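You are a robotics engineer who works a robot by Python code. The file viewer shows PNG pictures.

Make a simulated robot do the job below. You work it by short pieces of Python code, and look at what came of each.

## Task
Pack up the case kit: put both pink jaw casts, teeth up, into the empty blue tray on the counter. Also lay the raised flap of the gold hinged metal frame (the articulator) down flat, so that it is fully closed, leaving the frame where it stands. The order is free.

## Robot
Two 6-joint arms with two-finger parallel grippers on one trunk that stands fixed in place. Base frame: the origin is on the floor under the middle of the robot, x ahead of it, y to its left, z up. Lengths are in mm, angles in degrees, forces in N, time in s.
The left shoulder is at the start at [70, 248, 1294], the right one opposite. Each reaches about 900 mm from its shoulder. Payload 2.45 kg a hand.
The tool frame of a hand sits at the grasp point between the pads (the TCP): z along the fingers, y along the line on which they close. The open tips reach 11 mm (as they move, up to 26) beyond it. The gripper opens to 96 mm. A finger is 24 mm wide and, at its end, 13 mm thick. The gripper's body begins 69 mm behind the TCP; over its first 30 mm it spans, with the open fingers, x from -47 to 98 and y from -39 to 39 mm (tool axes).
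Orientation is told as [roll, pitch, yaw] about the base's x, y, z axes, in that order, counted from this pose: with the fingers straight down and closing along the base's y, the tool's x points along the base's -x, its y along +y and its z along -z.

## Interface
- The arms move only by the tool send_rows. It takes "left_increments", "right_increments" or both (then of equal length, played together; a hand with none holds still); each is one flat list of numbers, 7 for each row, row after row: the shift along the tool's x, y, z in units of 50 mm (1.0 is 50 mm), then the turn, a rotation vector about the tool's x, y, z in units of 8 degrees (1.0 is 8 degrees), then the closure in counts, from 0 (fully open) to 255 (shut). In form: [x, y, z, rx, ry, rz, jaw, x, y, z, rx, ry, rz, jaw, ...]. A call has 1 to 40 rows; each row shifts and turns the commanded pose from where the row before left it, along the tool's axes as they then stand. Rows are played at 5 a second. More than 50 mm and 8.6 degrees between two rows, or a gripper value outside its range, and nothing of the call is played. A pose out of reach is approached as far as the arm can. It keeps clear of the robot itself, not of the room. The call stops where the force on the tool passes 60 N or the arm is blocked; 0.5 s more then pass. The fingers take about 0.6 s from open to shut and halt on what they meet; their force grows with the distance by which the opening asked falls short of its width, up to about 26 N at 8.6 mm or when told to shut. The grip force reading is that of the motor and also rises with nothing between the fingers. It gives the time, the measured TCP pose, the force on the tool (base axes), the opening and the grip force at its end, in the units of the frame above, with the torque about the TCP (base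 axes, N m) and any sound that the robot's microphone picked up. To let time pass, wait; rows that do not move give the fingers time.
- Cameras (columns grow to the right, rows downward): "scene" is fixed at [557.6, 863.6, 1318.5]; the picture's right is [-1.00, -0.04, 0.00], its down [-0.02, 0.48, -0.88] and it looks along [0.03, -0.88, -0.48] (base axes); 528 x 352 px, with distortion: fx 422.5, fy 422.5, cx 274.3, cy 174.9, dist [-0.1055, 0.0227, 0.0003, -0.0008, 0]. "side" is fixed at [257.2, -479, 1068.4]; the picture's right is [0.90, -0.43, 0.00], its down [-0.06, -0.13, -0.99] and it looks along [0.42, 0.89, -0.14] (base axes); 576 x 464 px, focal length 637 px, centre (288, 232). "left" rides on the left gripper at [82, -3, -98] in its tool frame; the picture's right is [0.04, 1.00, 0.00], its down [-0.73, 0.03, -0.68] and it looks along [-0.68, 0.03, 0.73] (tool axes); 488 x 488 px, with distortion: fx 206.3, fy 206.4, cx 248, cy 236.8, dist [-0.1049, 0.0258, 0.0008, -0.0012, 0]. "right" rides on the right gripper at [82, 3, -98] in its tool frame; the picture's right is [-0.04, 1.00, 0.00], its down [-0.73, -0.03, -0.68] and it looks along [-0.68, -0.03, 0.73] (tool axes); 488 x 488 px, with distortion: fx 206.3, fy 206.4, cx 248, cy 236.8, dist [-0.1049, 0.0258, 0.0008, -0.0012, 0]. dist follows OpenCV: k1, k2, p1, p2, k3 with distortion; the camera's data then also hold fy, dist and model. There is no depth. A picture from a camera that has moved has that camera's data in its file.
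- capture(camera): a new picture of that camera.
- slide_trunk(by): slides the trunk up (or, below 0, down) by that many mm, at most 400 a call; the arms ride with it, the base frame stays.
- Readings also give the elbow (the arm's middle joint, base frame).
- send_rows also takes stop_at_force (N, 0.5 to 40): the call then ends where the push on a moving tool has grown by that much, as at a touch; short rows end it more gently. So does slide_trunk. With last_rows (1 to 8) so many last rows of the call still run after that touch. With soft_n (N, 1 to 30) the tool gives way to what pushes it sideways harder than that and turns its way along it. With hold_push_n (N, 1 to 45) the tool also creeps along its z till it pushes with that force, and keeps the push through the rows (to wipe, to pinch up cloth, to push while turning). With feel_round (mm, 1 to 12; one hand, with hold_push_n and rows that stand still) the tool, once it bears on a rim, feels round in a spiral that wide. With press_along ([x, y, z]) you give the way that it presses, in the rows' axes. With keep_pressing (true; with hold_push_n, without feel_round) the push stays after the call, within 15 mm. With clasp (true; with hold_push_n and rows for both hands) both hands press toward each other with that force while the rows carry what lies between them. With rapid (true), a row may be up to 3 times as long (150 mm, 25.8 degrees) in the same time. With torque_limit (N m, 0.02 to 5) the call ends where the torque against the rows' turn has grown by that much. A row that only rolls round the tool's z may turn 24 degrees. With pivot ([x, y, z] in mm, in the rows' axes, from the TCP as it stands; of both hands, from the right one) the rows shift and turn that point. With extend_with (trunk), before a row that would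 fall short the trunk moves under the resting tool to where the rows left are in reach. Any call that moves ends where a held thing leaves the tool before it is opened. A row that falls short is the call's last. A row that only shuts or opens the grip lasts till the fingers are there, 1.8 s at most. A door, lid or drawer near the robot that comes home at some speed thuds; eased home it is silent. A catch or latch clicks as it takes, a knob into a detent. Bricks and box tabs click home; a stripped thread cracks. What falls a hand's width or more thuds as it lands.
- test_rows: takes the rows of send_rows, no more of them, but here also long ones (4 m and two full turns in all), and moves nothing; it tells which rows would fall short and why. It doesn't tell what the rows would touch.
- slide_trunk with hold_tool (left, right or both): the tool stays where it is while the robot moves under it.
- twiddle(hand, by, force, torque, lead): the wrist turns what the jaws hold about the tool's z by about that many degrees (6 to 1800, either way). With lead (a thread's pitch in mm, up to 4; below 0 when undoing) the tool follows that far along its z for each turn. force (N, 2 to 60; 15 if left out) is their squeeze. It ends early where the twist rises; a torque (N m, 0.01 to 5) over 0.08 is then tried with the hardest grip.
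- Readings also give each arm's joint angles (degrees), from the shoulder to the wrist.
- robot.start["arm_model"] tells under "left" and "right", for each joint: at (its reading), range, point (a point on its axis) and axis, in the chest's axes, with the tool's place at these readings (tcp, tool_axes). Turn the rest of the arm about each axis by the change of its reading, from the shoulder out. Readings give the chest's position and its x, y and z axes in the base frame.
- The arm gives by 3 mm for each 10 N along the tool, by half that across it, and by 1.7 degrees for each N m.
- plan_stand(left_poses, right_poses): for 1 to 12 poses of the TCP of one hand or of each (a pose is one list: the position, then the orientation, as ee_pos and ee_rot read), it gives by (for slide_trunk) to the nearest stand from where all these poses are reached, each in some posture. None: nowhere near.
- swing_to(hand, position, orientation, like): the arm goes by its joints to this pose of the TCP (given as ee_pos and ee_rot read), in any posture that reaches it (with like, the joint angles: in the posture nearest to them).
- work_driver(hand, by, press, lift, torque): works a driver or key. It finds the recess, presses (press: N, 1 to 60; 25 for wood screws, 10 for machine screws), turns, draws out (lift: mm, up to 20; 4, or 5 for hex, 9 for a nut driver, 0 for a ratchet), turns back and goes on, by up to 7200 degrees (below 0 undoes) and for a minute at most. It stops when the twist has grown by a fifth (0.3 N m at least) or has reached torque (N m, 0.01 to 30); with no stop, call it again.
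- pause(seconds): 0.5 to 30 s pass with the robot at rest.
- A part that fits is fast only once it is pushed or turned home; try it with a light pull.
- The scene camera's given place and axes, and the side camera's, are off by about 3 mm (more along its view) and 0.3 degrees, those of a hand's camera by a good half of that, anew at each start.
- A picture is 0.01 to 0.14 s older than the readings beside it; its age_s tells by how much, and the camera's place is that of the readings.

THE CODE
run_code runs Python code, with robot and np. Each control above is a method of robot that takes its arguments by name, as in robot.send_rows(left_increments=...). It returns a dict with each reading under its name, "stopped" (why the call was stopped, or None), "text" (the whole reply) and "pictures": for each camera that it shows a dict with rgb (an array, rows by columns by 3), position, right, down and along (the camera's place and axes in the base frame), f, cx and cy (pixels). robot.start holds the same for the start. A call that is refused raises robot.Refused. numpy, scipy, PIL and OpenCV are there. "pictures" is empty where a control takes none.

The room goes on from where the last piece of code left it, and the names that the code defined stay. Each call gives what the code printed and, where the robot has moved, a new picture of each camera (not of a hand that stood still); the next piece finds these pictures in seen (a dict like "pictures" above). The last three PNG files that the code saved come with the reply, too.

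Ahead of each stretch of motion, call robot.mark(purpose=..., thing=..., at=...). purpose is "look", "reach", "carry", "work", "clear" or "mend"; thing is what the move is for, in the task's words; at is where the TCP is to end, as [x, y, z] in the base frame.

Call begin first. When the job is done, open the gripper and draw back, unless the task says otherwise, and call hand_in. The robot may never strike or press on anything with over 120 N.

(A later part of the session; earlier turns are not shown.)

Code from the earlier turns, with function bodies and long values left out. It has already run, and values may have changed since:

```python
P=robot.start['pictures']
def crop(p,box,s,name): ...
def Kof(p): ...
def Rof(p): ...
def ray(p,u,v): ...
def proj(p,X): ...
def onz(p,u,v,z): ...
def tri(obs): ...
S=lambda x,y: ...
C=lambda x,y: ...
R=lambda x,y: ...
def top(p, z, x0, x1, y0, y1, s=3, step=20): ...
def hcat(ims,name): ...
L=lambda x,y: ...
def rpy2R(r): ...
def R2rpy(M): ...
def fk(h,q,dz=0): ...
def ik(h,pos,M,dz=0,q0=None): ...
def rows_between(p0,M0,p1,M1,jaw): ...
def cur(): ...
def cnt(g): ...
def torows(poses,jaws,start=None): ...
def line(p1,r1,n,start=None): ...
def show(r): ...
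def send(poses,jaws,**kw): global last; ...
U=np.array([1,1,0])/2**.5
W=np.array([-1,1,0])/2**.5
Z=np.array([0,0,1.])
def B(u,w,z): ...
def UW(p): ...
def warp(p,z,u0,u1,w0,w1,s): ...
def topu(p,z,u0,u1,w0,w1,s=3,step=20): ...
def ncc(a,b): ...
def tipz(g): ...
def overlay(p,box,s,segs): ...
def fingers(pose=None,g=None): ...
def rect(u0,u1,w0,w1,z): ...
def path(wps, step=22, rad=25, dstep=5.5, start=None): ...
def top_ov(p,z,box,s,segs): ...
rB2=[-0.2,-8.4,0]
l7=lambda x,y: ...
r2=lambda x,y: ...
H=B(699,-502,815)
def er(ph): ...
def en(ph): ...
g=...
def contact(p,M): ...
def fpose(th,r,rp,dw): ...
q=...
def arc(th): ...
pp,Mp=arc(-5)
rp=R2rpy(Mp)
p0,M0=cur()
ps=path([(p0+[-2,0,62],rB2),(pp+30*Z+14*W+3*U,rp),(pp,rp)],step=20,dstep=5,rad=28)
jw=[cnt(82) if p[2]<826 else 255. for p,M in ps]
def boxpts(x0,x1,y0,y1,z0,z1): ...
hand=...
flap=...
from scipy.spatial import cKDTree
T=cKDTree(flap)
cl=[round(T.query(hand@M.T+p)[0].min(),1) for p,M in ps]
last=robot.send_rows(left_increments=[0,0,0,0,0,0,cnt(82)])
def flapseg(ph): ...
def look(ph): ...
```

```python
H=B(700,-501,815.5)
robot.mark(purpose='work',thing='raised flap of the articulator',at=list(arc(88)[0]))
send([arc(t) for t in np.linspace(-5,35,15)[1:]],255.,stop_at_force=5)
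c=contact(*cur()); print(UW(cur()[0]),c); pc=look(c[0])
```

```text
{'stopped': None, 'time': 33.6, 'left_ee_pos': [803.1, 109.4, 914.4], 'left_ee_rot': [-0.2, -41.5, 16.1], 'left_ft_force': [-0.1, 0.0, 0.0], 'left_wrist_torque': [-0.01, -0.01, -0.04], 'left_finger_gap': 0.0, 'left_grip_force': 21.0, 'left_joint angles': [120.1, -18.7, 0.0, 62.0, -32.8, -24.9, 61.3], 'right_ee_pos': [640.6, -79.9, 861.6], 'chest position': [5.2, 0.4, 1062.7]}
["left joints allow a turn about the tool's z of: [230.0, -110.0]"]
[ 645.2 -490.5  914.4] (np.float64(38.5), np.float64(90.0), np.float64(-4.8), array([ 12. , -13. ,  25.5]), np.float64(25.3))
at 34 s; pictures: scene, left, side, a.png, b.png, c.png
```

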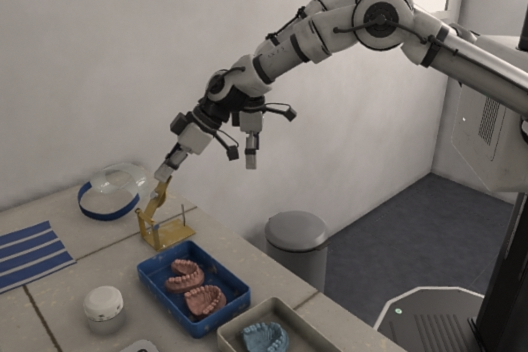

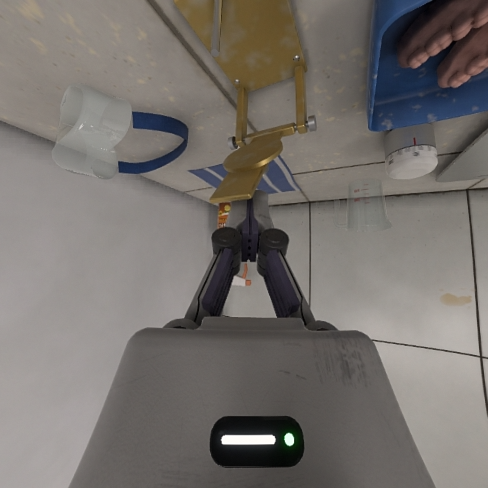

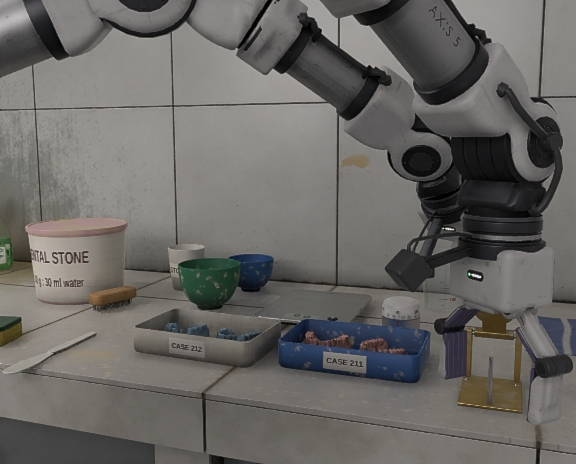

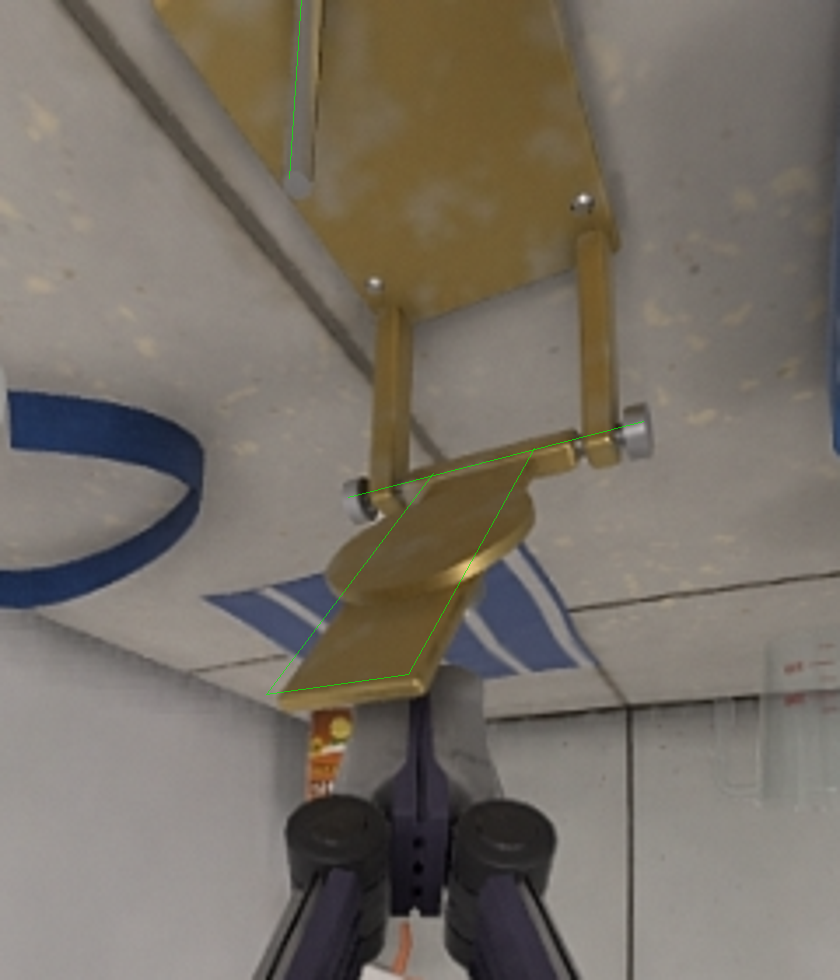

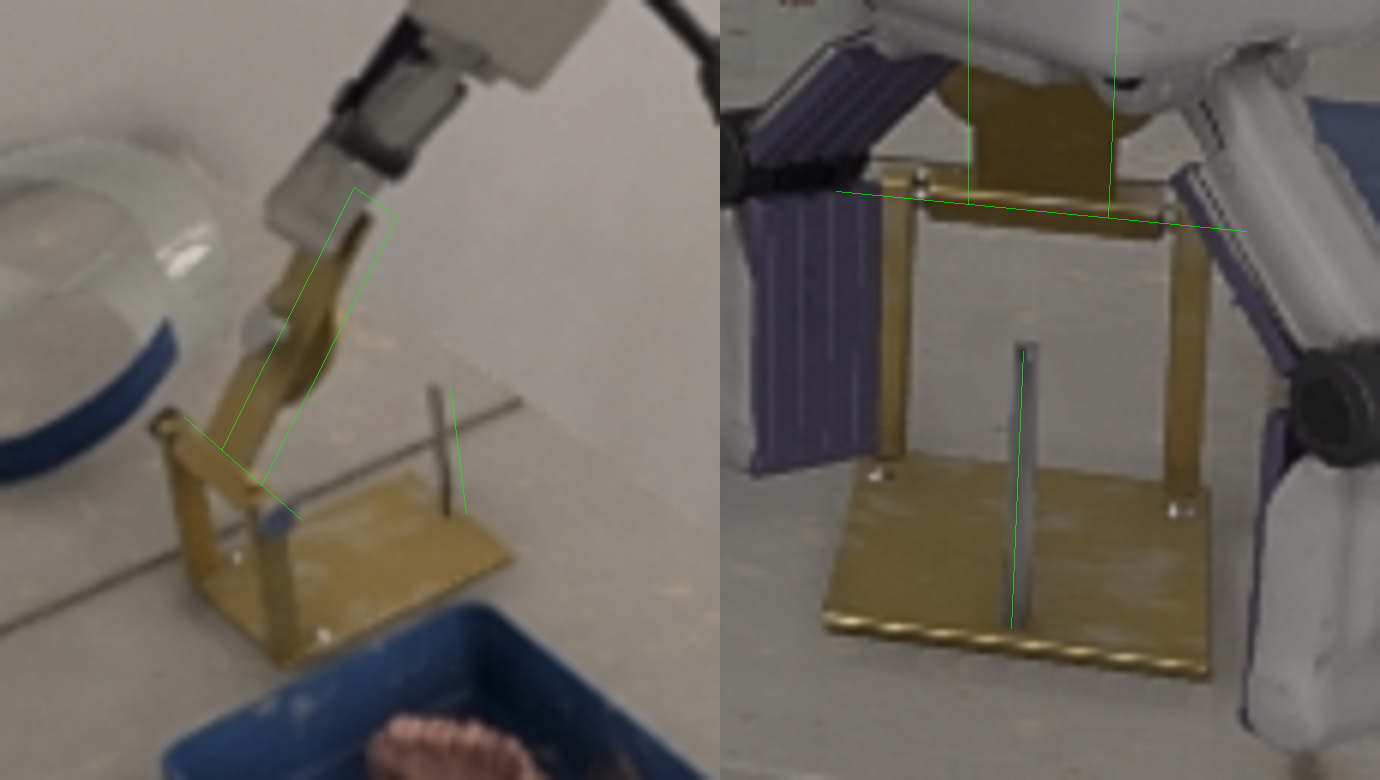

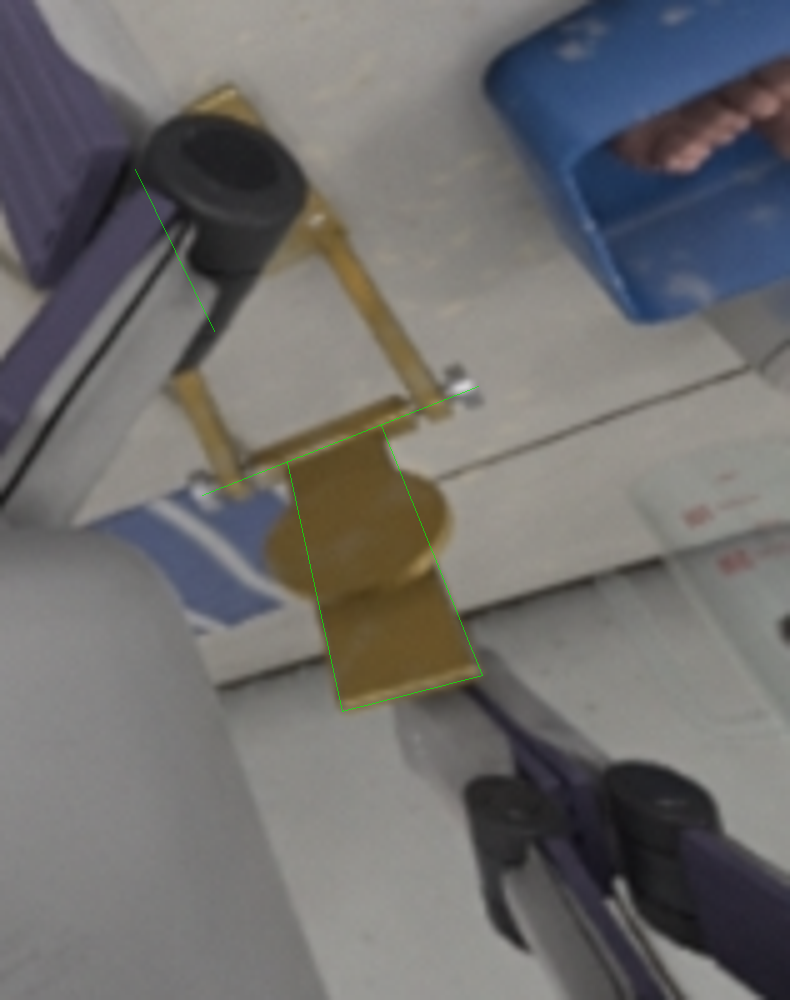

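```python
robot.mark(purpose='work',thing='raised flap of the articulator',at=list(arc(88.5)[0]))
ths=list(np.arange(38,81,3))+[82.5,84.5]+list(np.arange(86,93.1,1))
send([arc(t) for t in ths],255.,stop_at_force=4)
c=contact(*cur()); print(UW(cur()[0]),c); pc=look(None)
```

```text
{'stopped': "stopped in row 24 (left hand): the force on the tool changed by as much as was asked; the commanded pose now lies on the row's line, as far along as the tool got", 'time': 39.0, 'left_ee_pos': [778.4, 85.2, 844.8], 'left_ee_rot': [0.2, -36.2, 10.0], 'left_ft_force': [0.8, 0.6, 2.5], 'left_wrist_torque': [0.02, -0.02, 0.0], 'left_finger_gap': 0.0, 'left_grip_force': 20.3, 'left_joint angles': [116.0, -20.2, 0.0, 64.7, -27.7, -20.2, 54.6], 'right_ee_pos': [640.4, -79.9, 861.7], 'chest position': [4.9, 0.5, 1062.8]}
["left joints allow a turn about the tool's z of: [220.0, -120.0]", 'heard: thud', "stopped in row 24 (left hand): the force on the tool changed by as much as was asked; the commanded pose now lies on the row's line, as far along as the tool got"]
[ 610.7 -490.2  844.8] (np.float64(90.5), np.float64(80.3), np.float64(14.4), array([12. ,  8. , 25.5]), np.float64(5.1))
at 39 s; pictures: scene, left, side, a.png, b.png, c.png
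```

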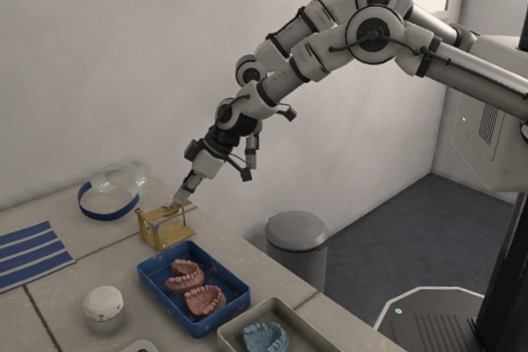

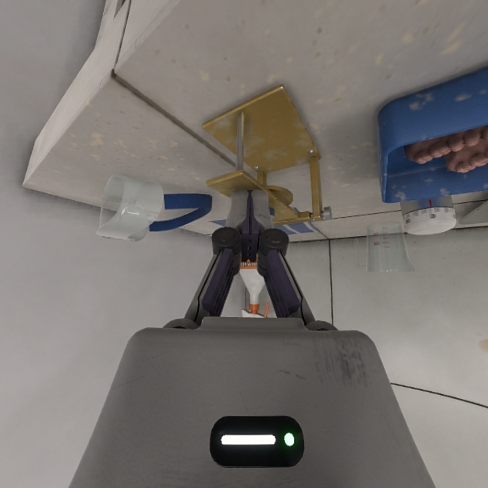

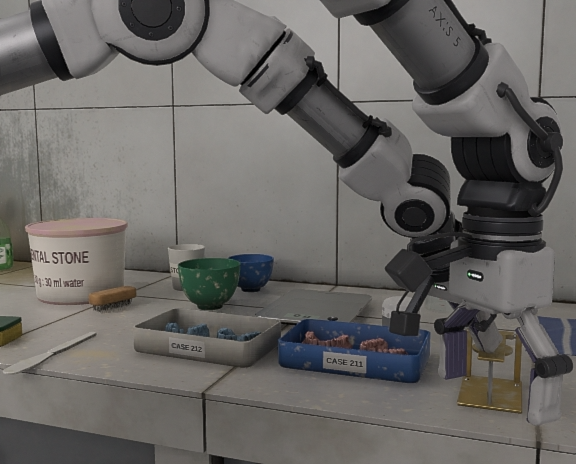

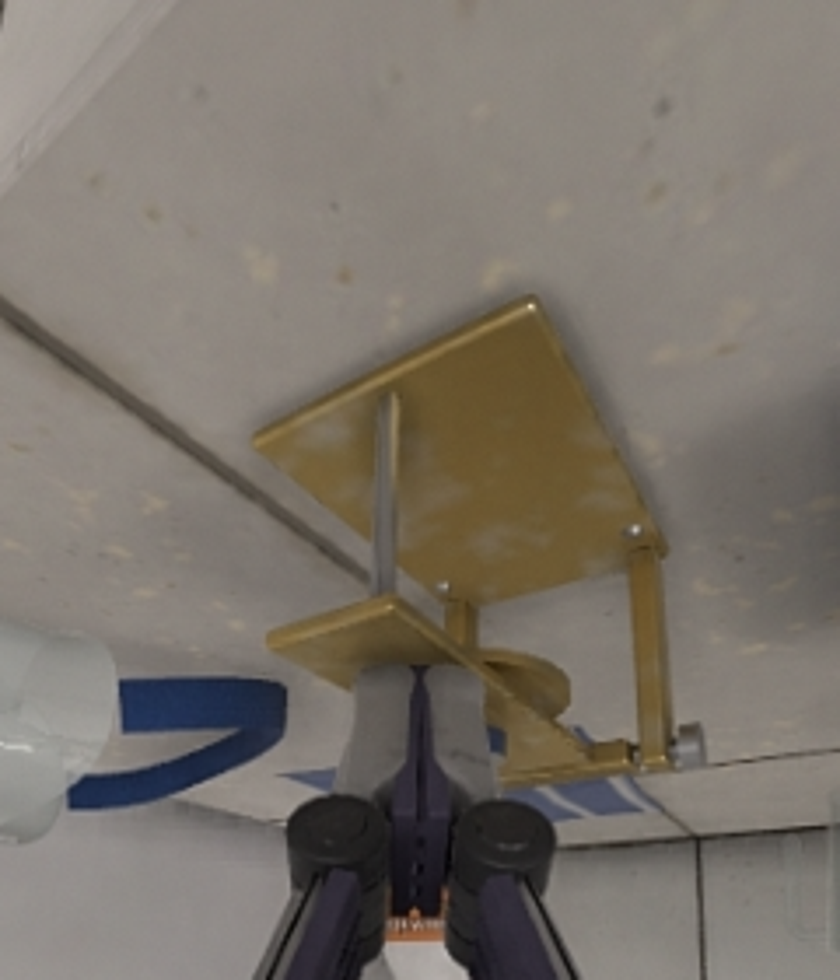

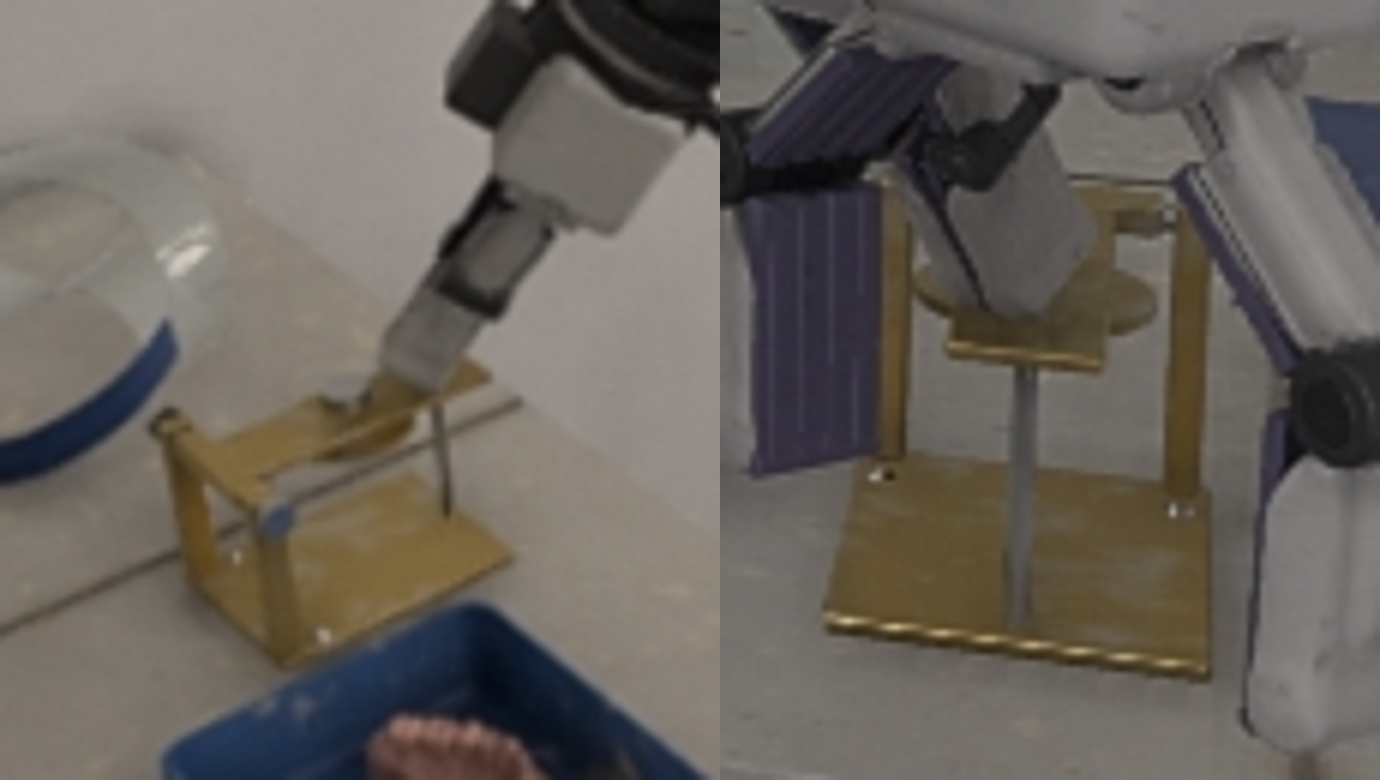

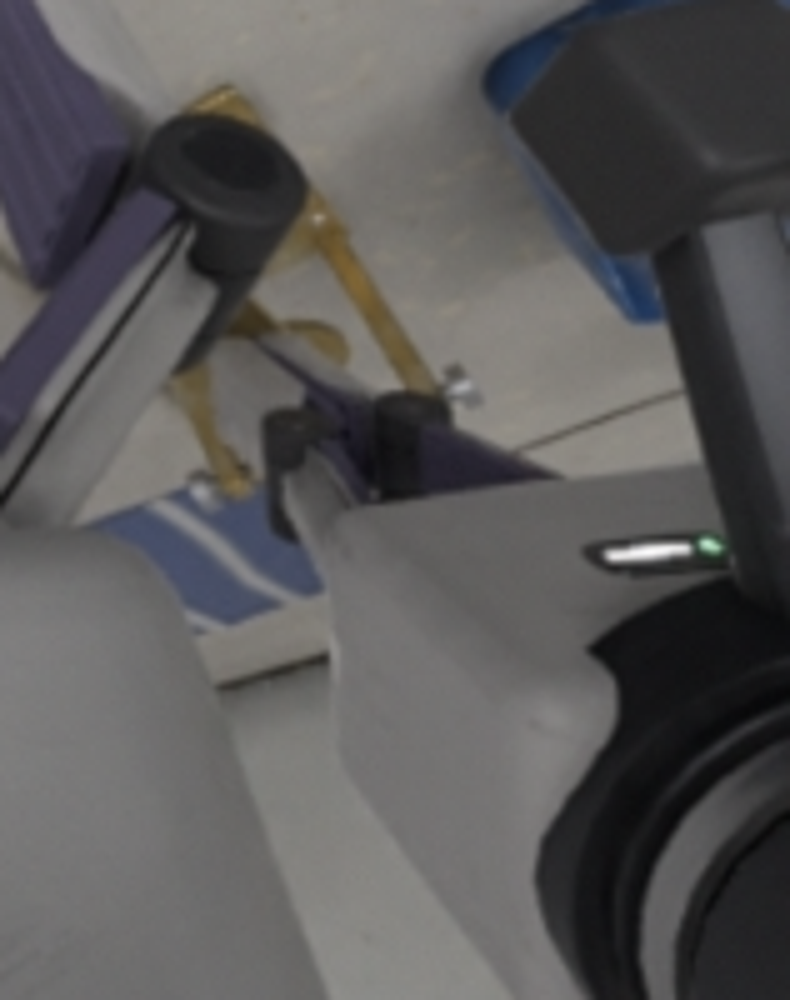

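```python
p0,M0=cur()
end=np.array([670,150,960.])
robot.mark(purpose='clear',thing='articulator',at=list(end))
ps=path([(p0+[-6,0,40],R2rpy(M0)),(end,[0,-15,5])],step=22)
send(ps,[255. if p[2]<p0[2]+30 else 0. for p,M in ps])
pc={c:robot.capture(camera=c)['pictures'][c] for c in('left','scene','right','side')}
hcat([overlay(P['scene'],(110,150,330,345),4,[]),overlay(pc['scene'],(110,150,330,345),4,[])],'a.png')
overlay(pc['side'],(260,290,560,430),5,flapseg(90)).save('b.png')
overlay(pc['left'],(130,20,488,260),4,flapseg(90)).save('c.png')
```

```text
{'stopped': None, 'time': 41.2, 'left_ee_pos': [672.2, 150.7, 960.0], 'left_ee_rot': [-0.2, -14.7, 4.9], 'left_ft_force': [-0.9, 0.1, -0.3], 'left_wrist_torque': [0.0, -0.01, 0.0], 'left_finger_gap': 96.3, 'left_grip_force': 0.0, 'left_joint angles': [137.6, -12.9, 0.0, 81.3, 8.9, -41.2, 8.9], 'right_ee_pos': [640.7, -79.6, 861.4], 'chest position': [5.0, 0.7, 1062.7]}
["left joints allow a turn about the tool's z of: [180.0, -160.0]"]
at 41 s; pictures: scene, left, side, a.png, b.png, c.png
```

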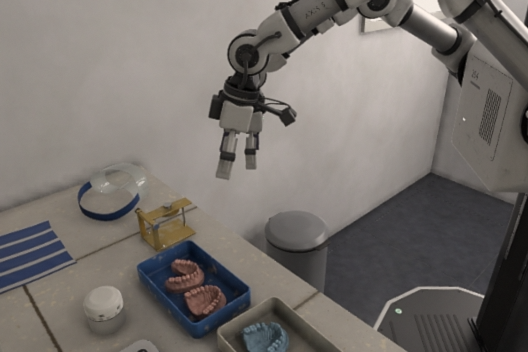

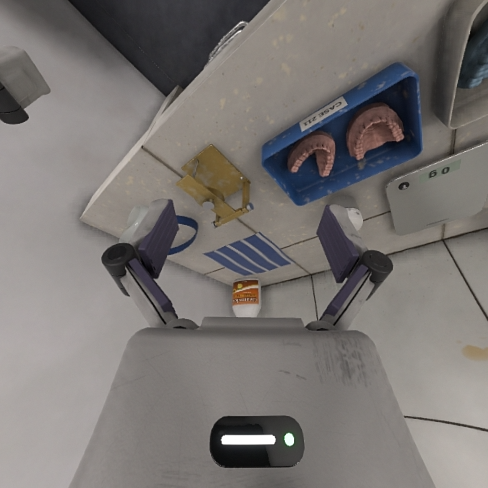

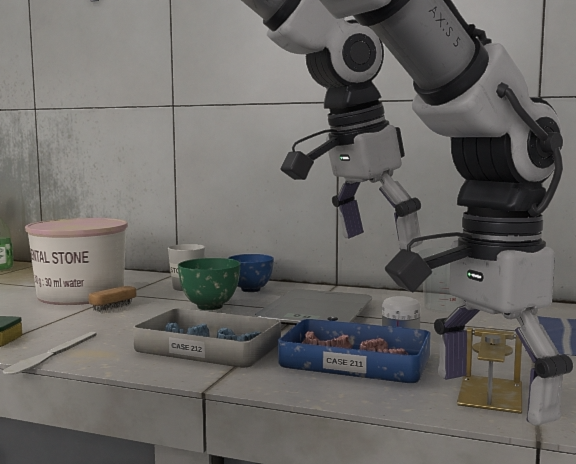

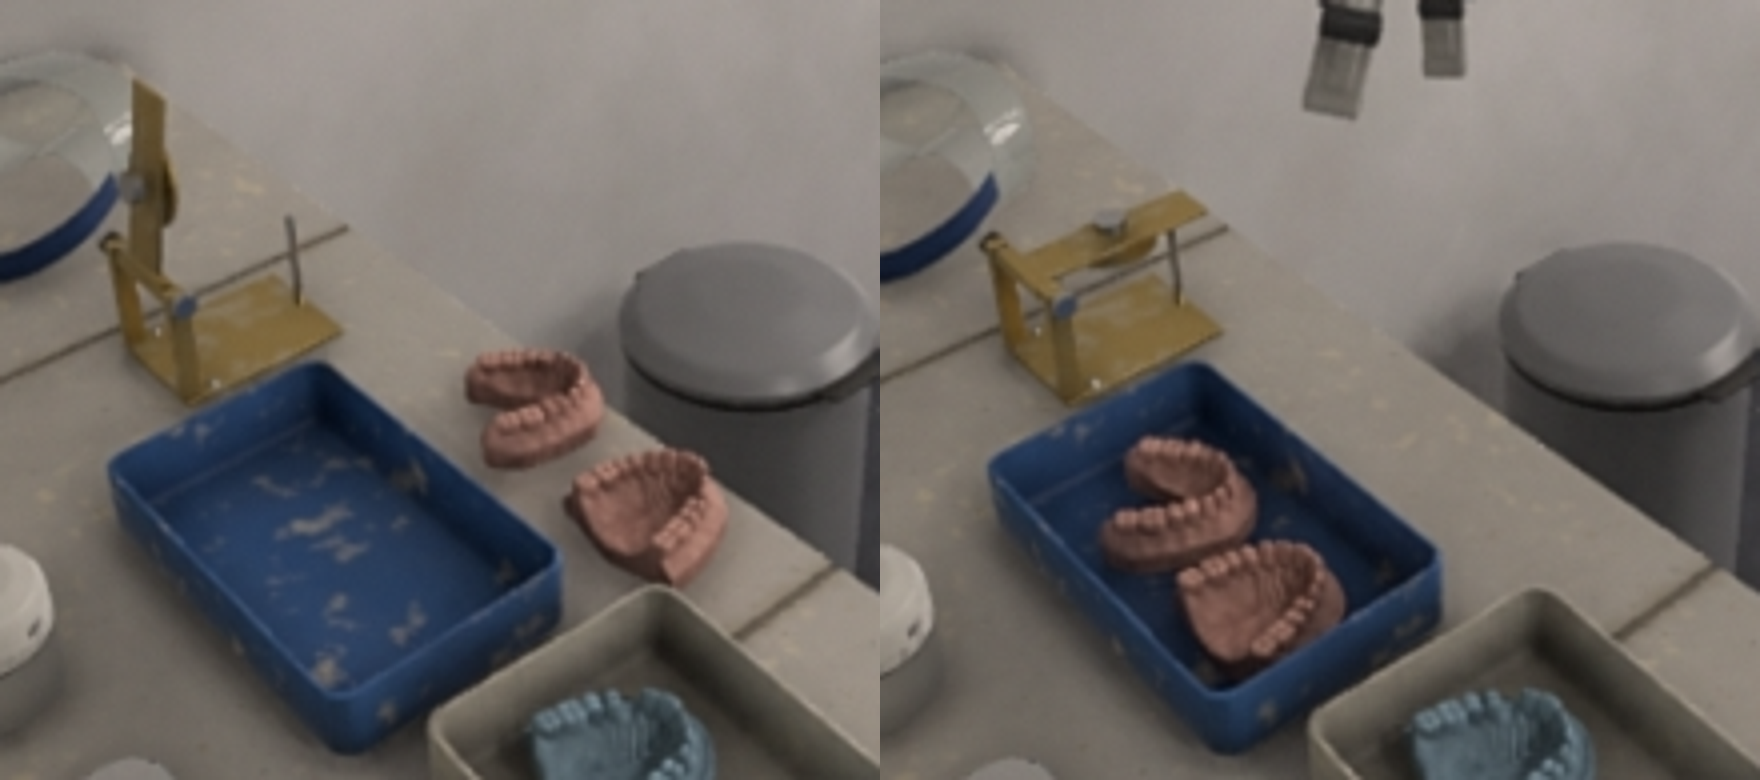

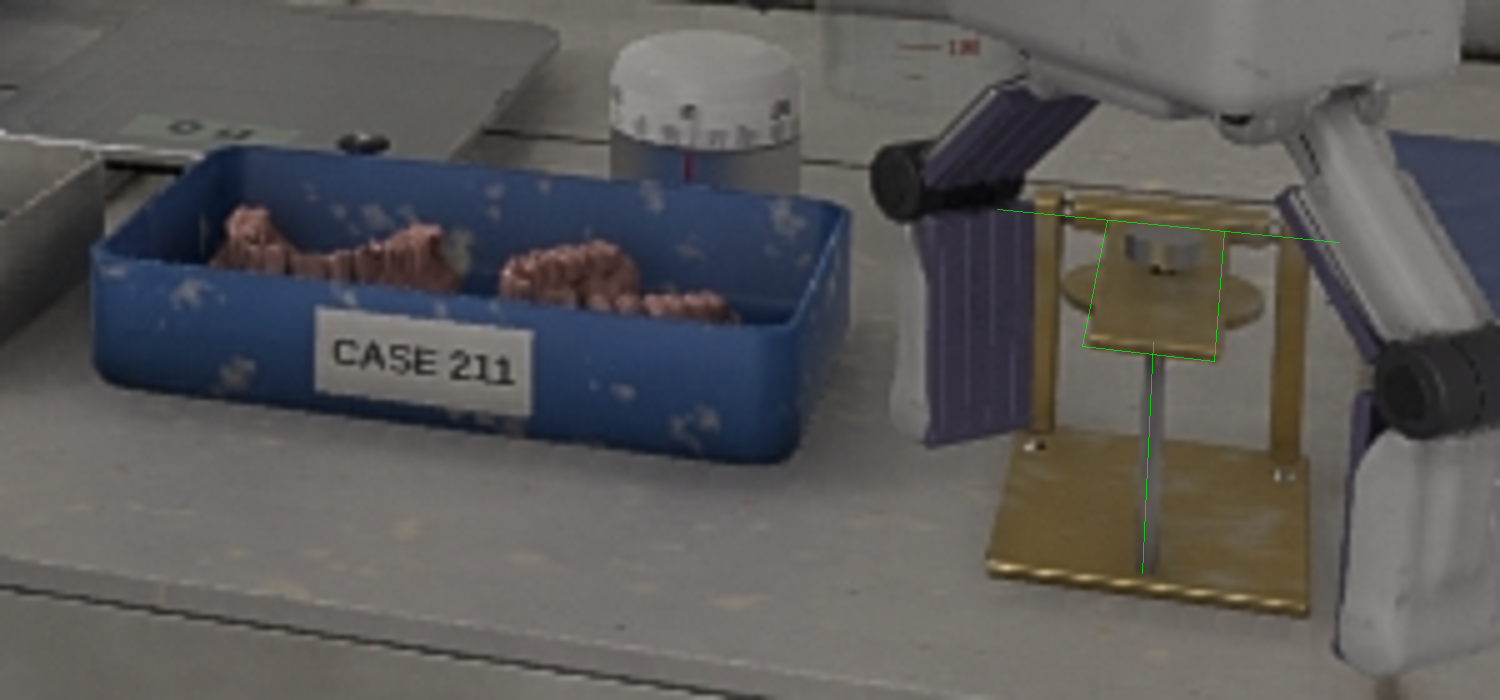

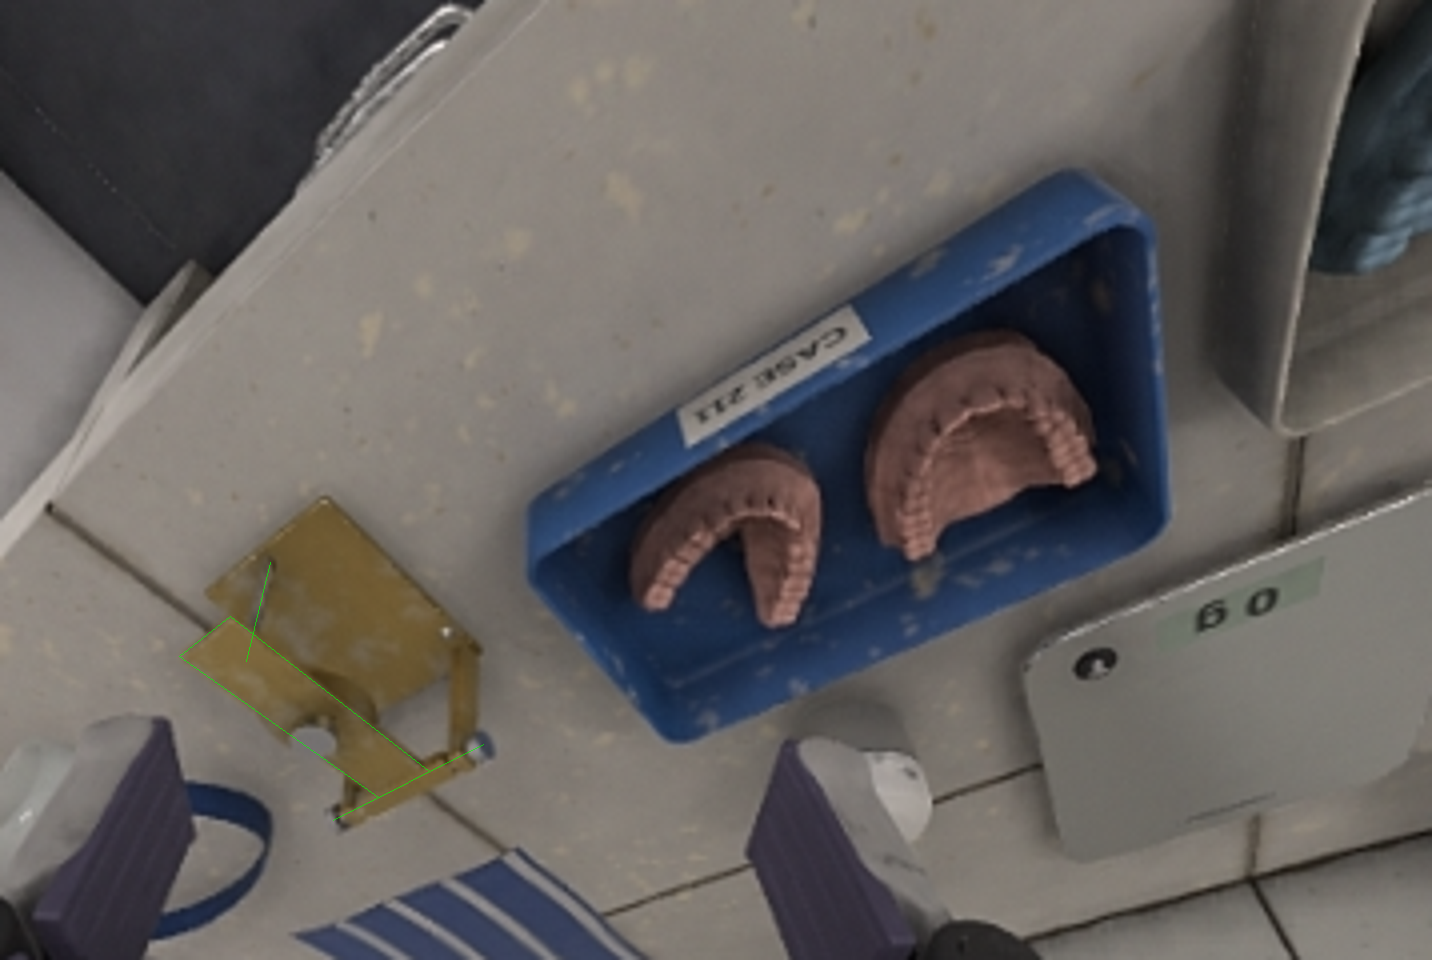

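Request:
hand_in()

```text
Handed in.
```

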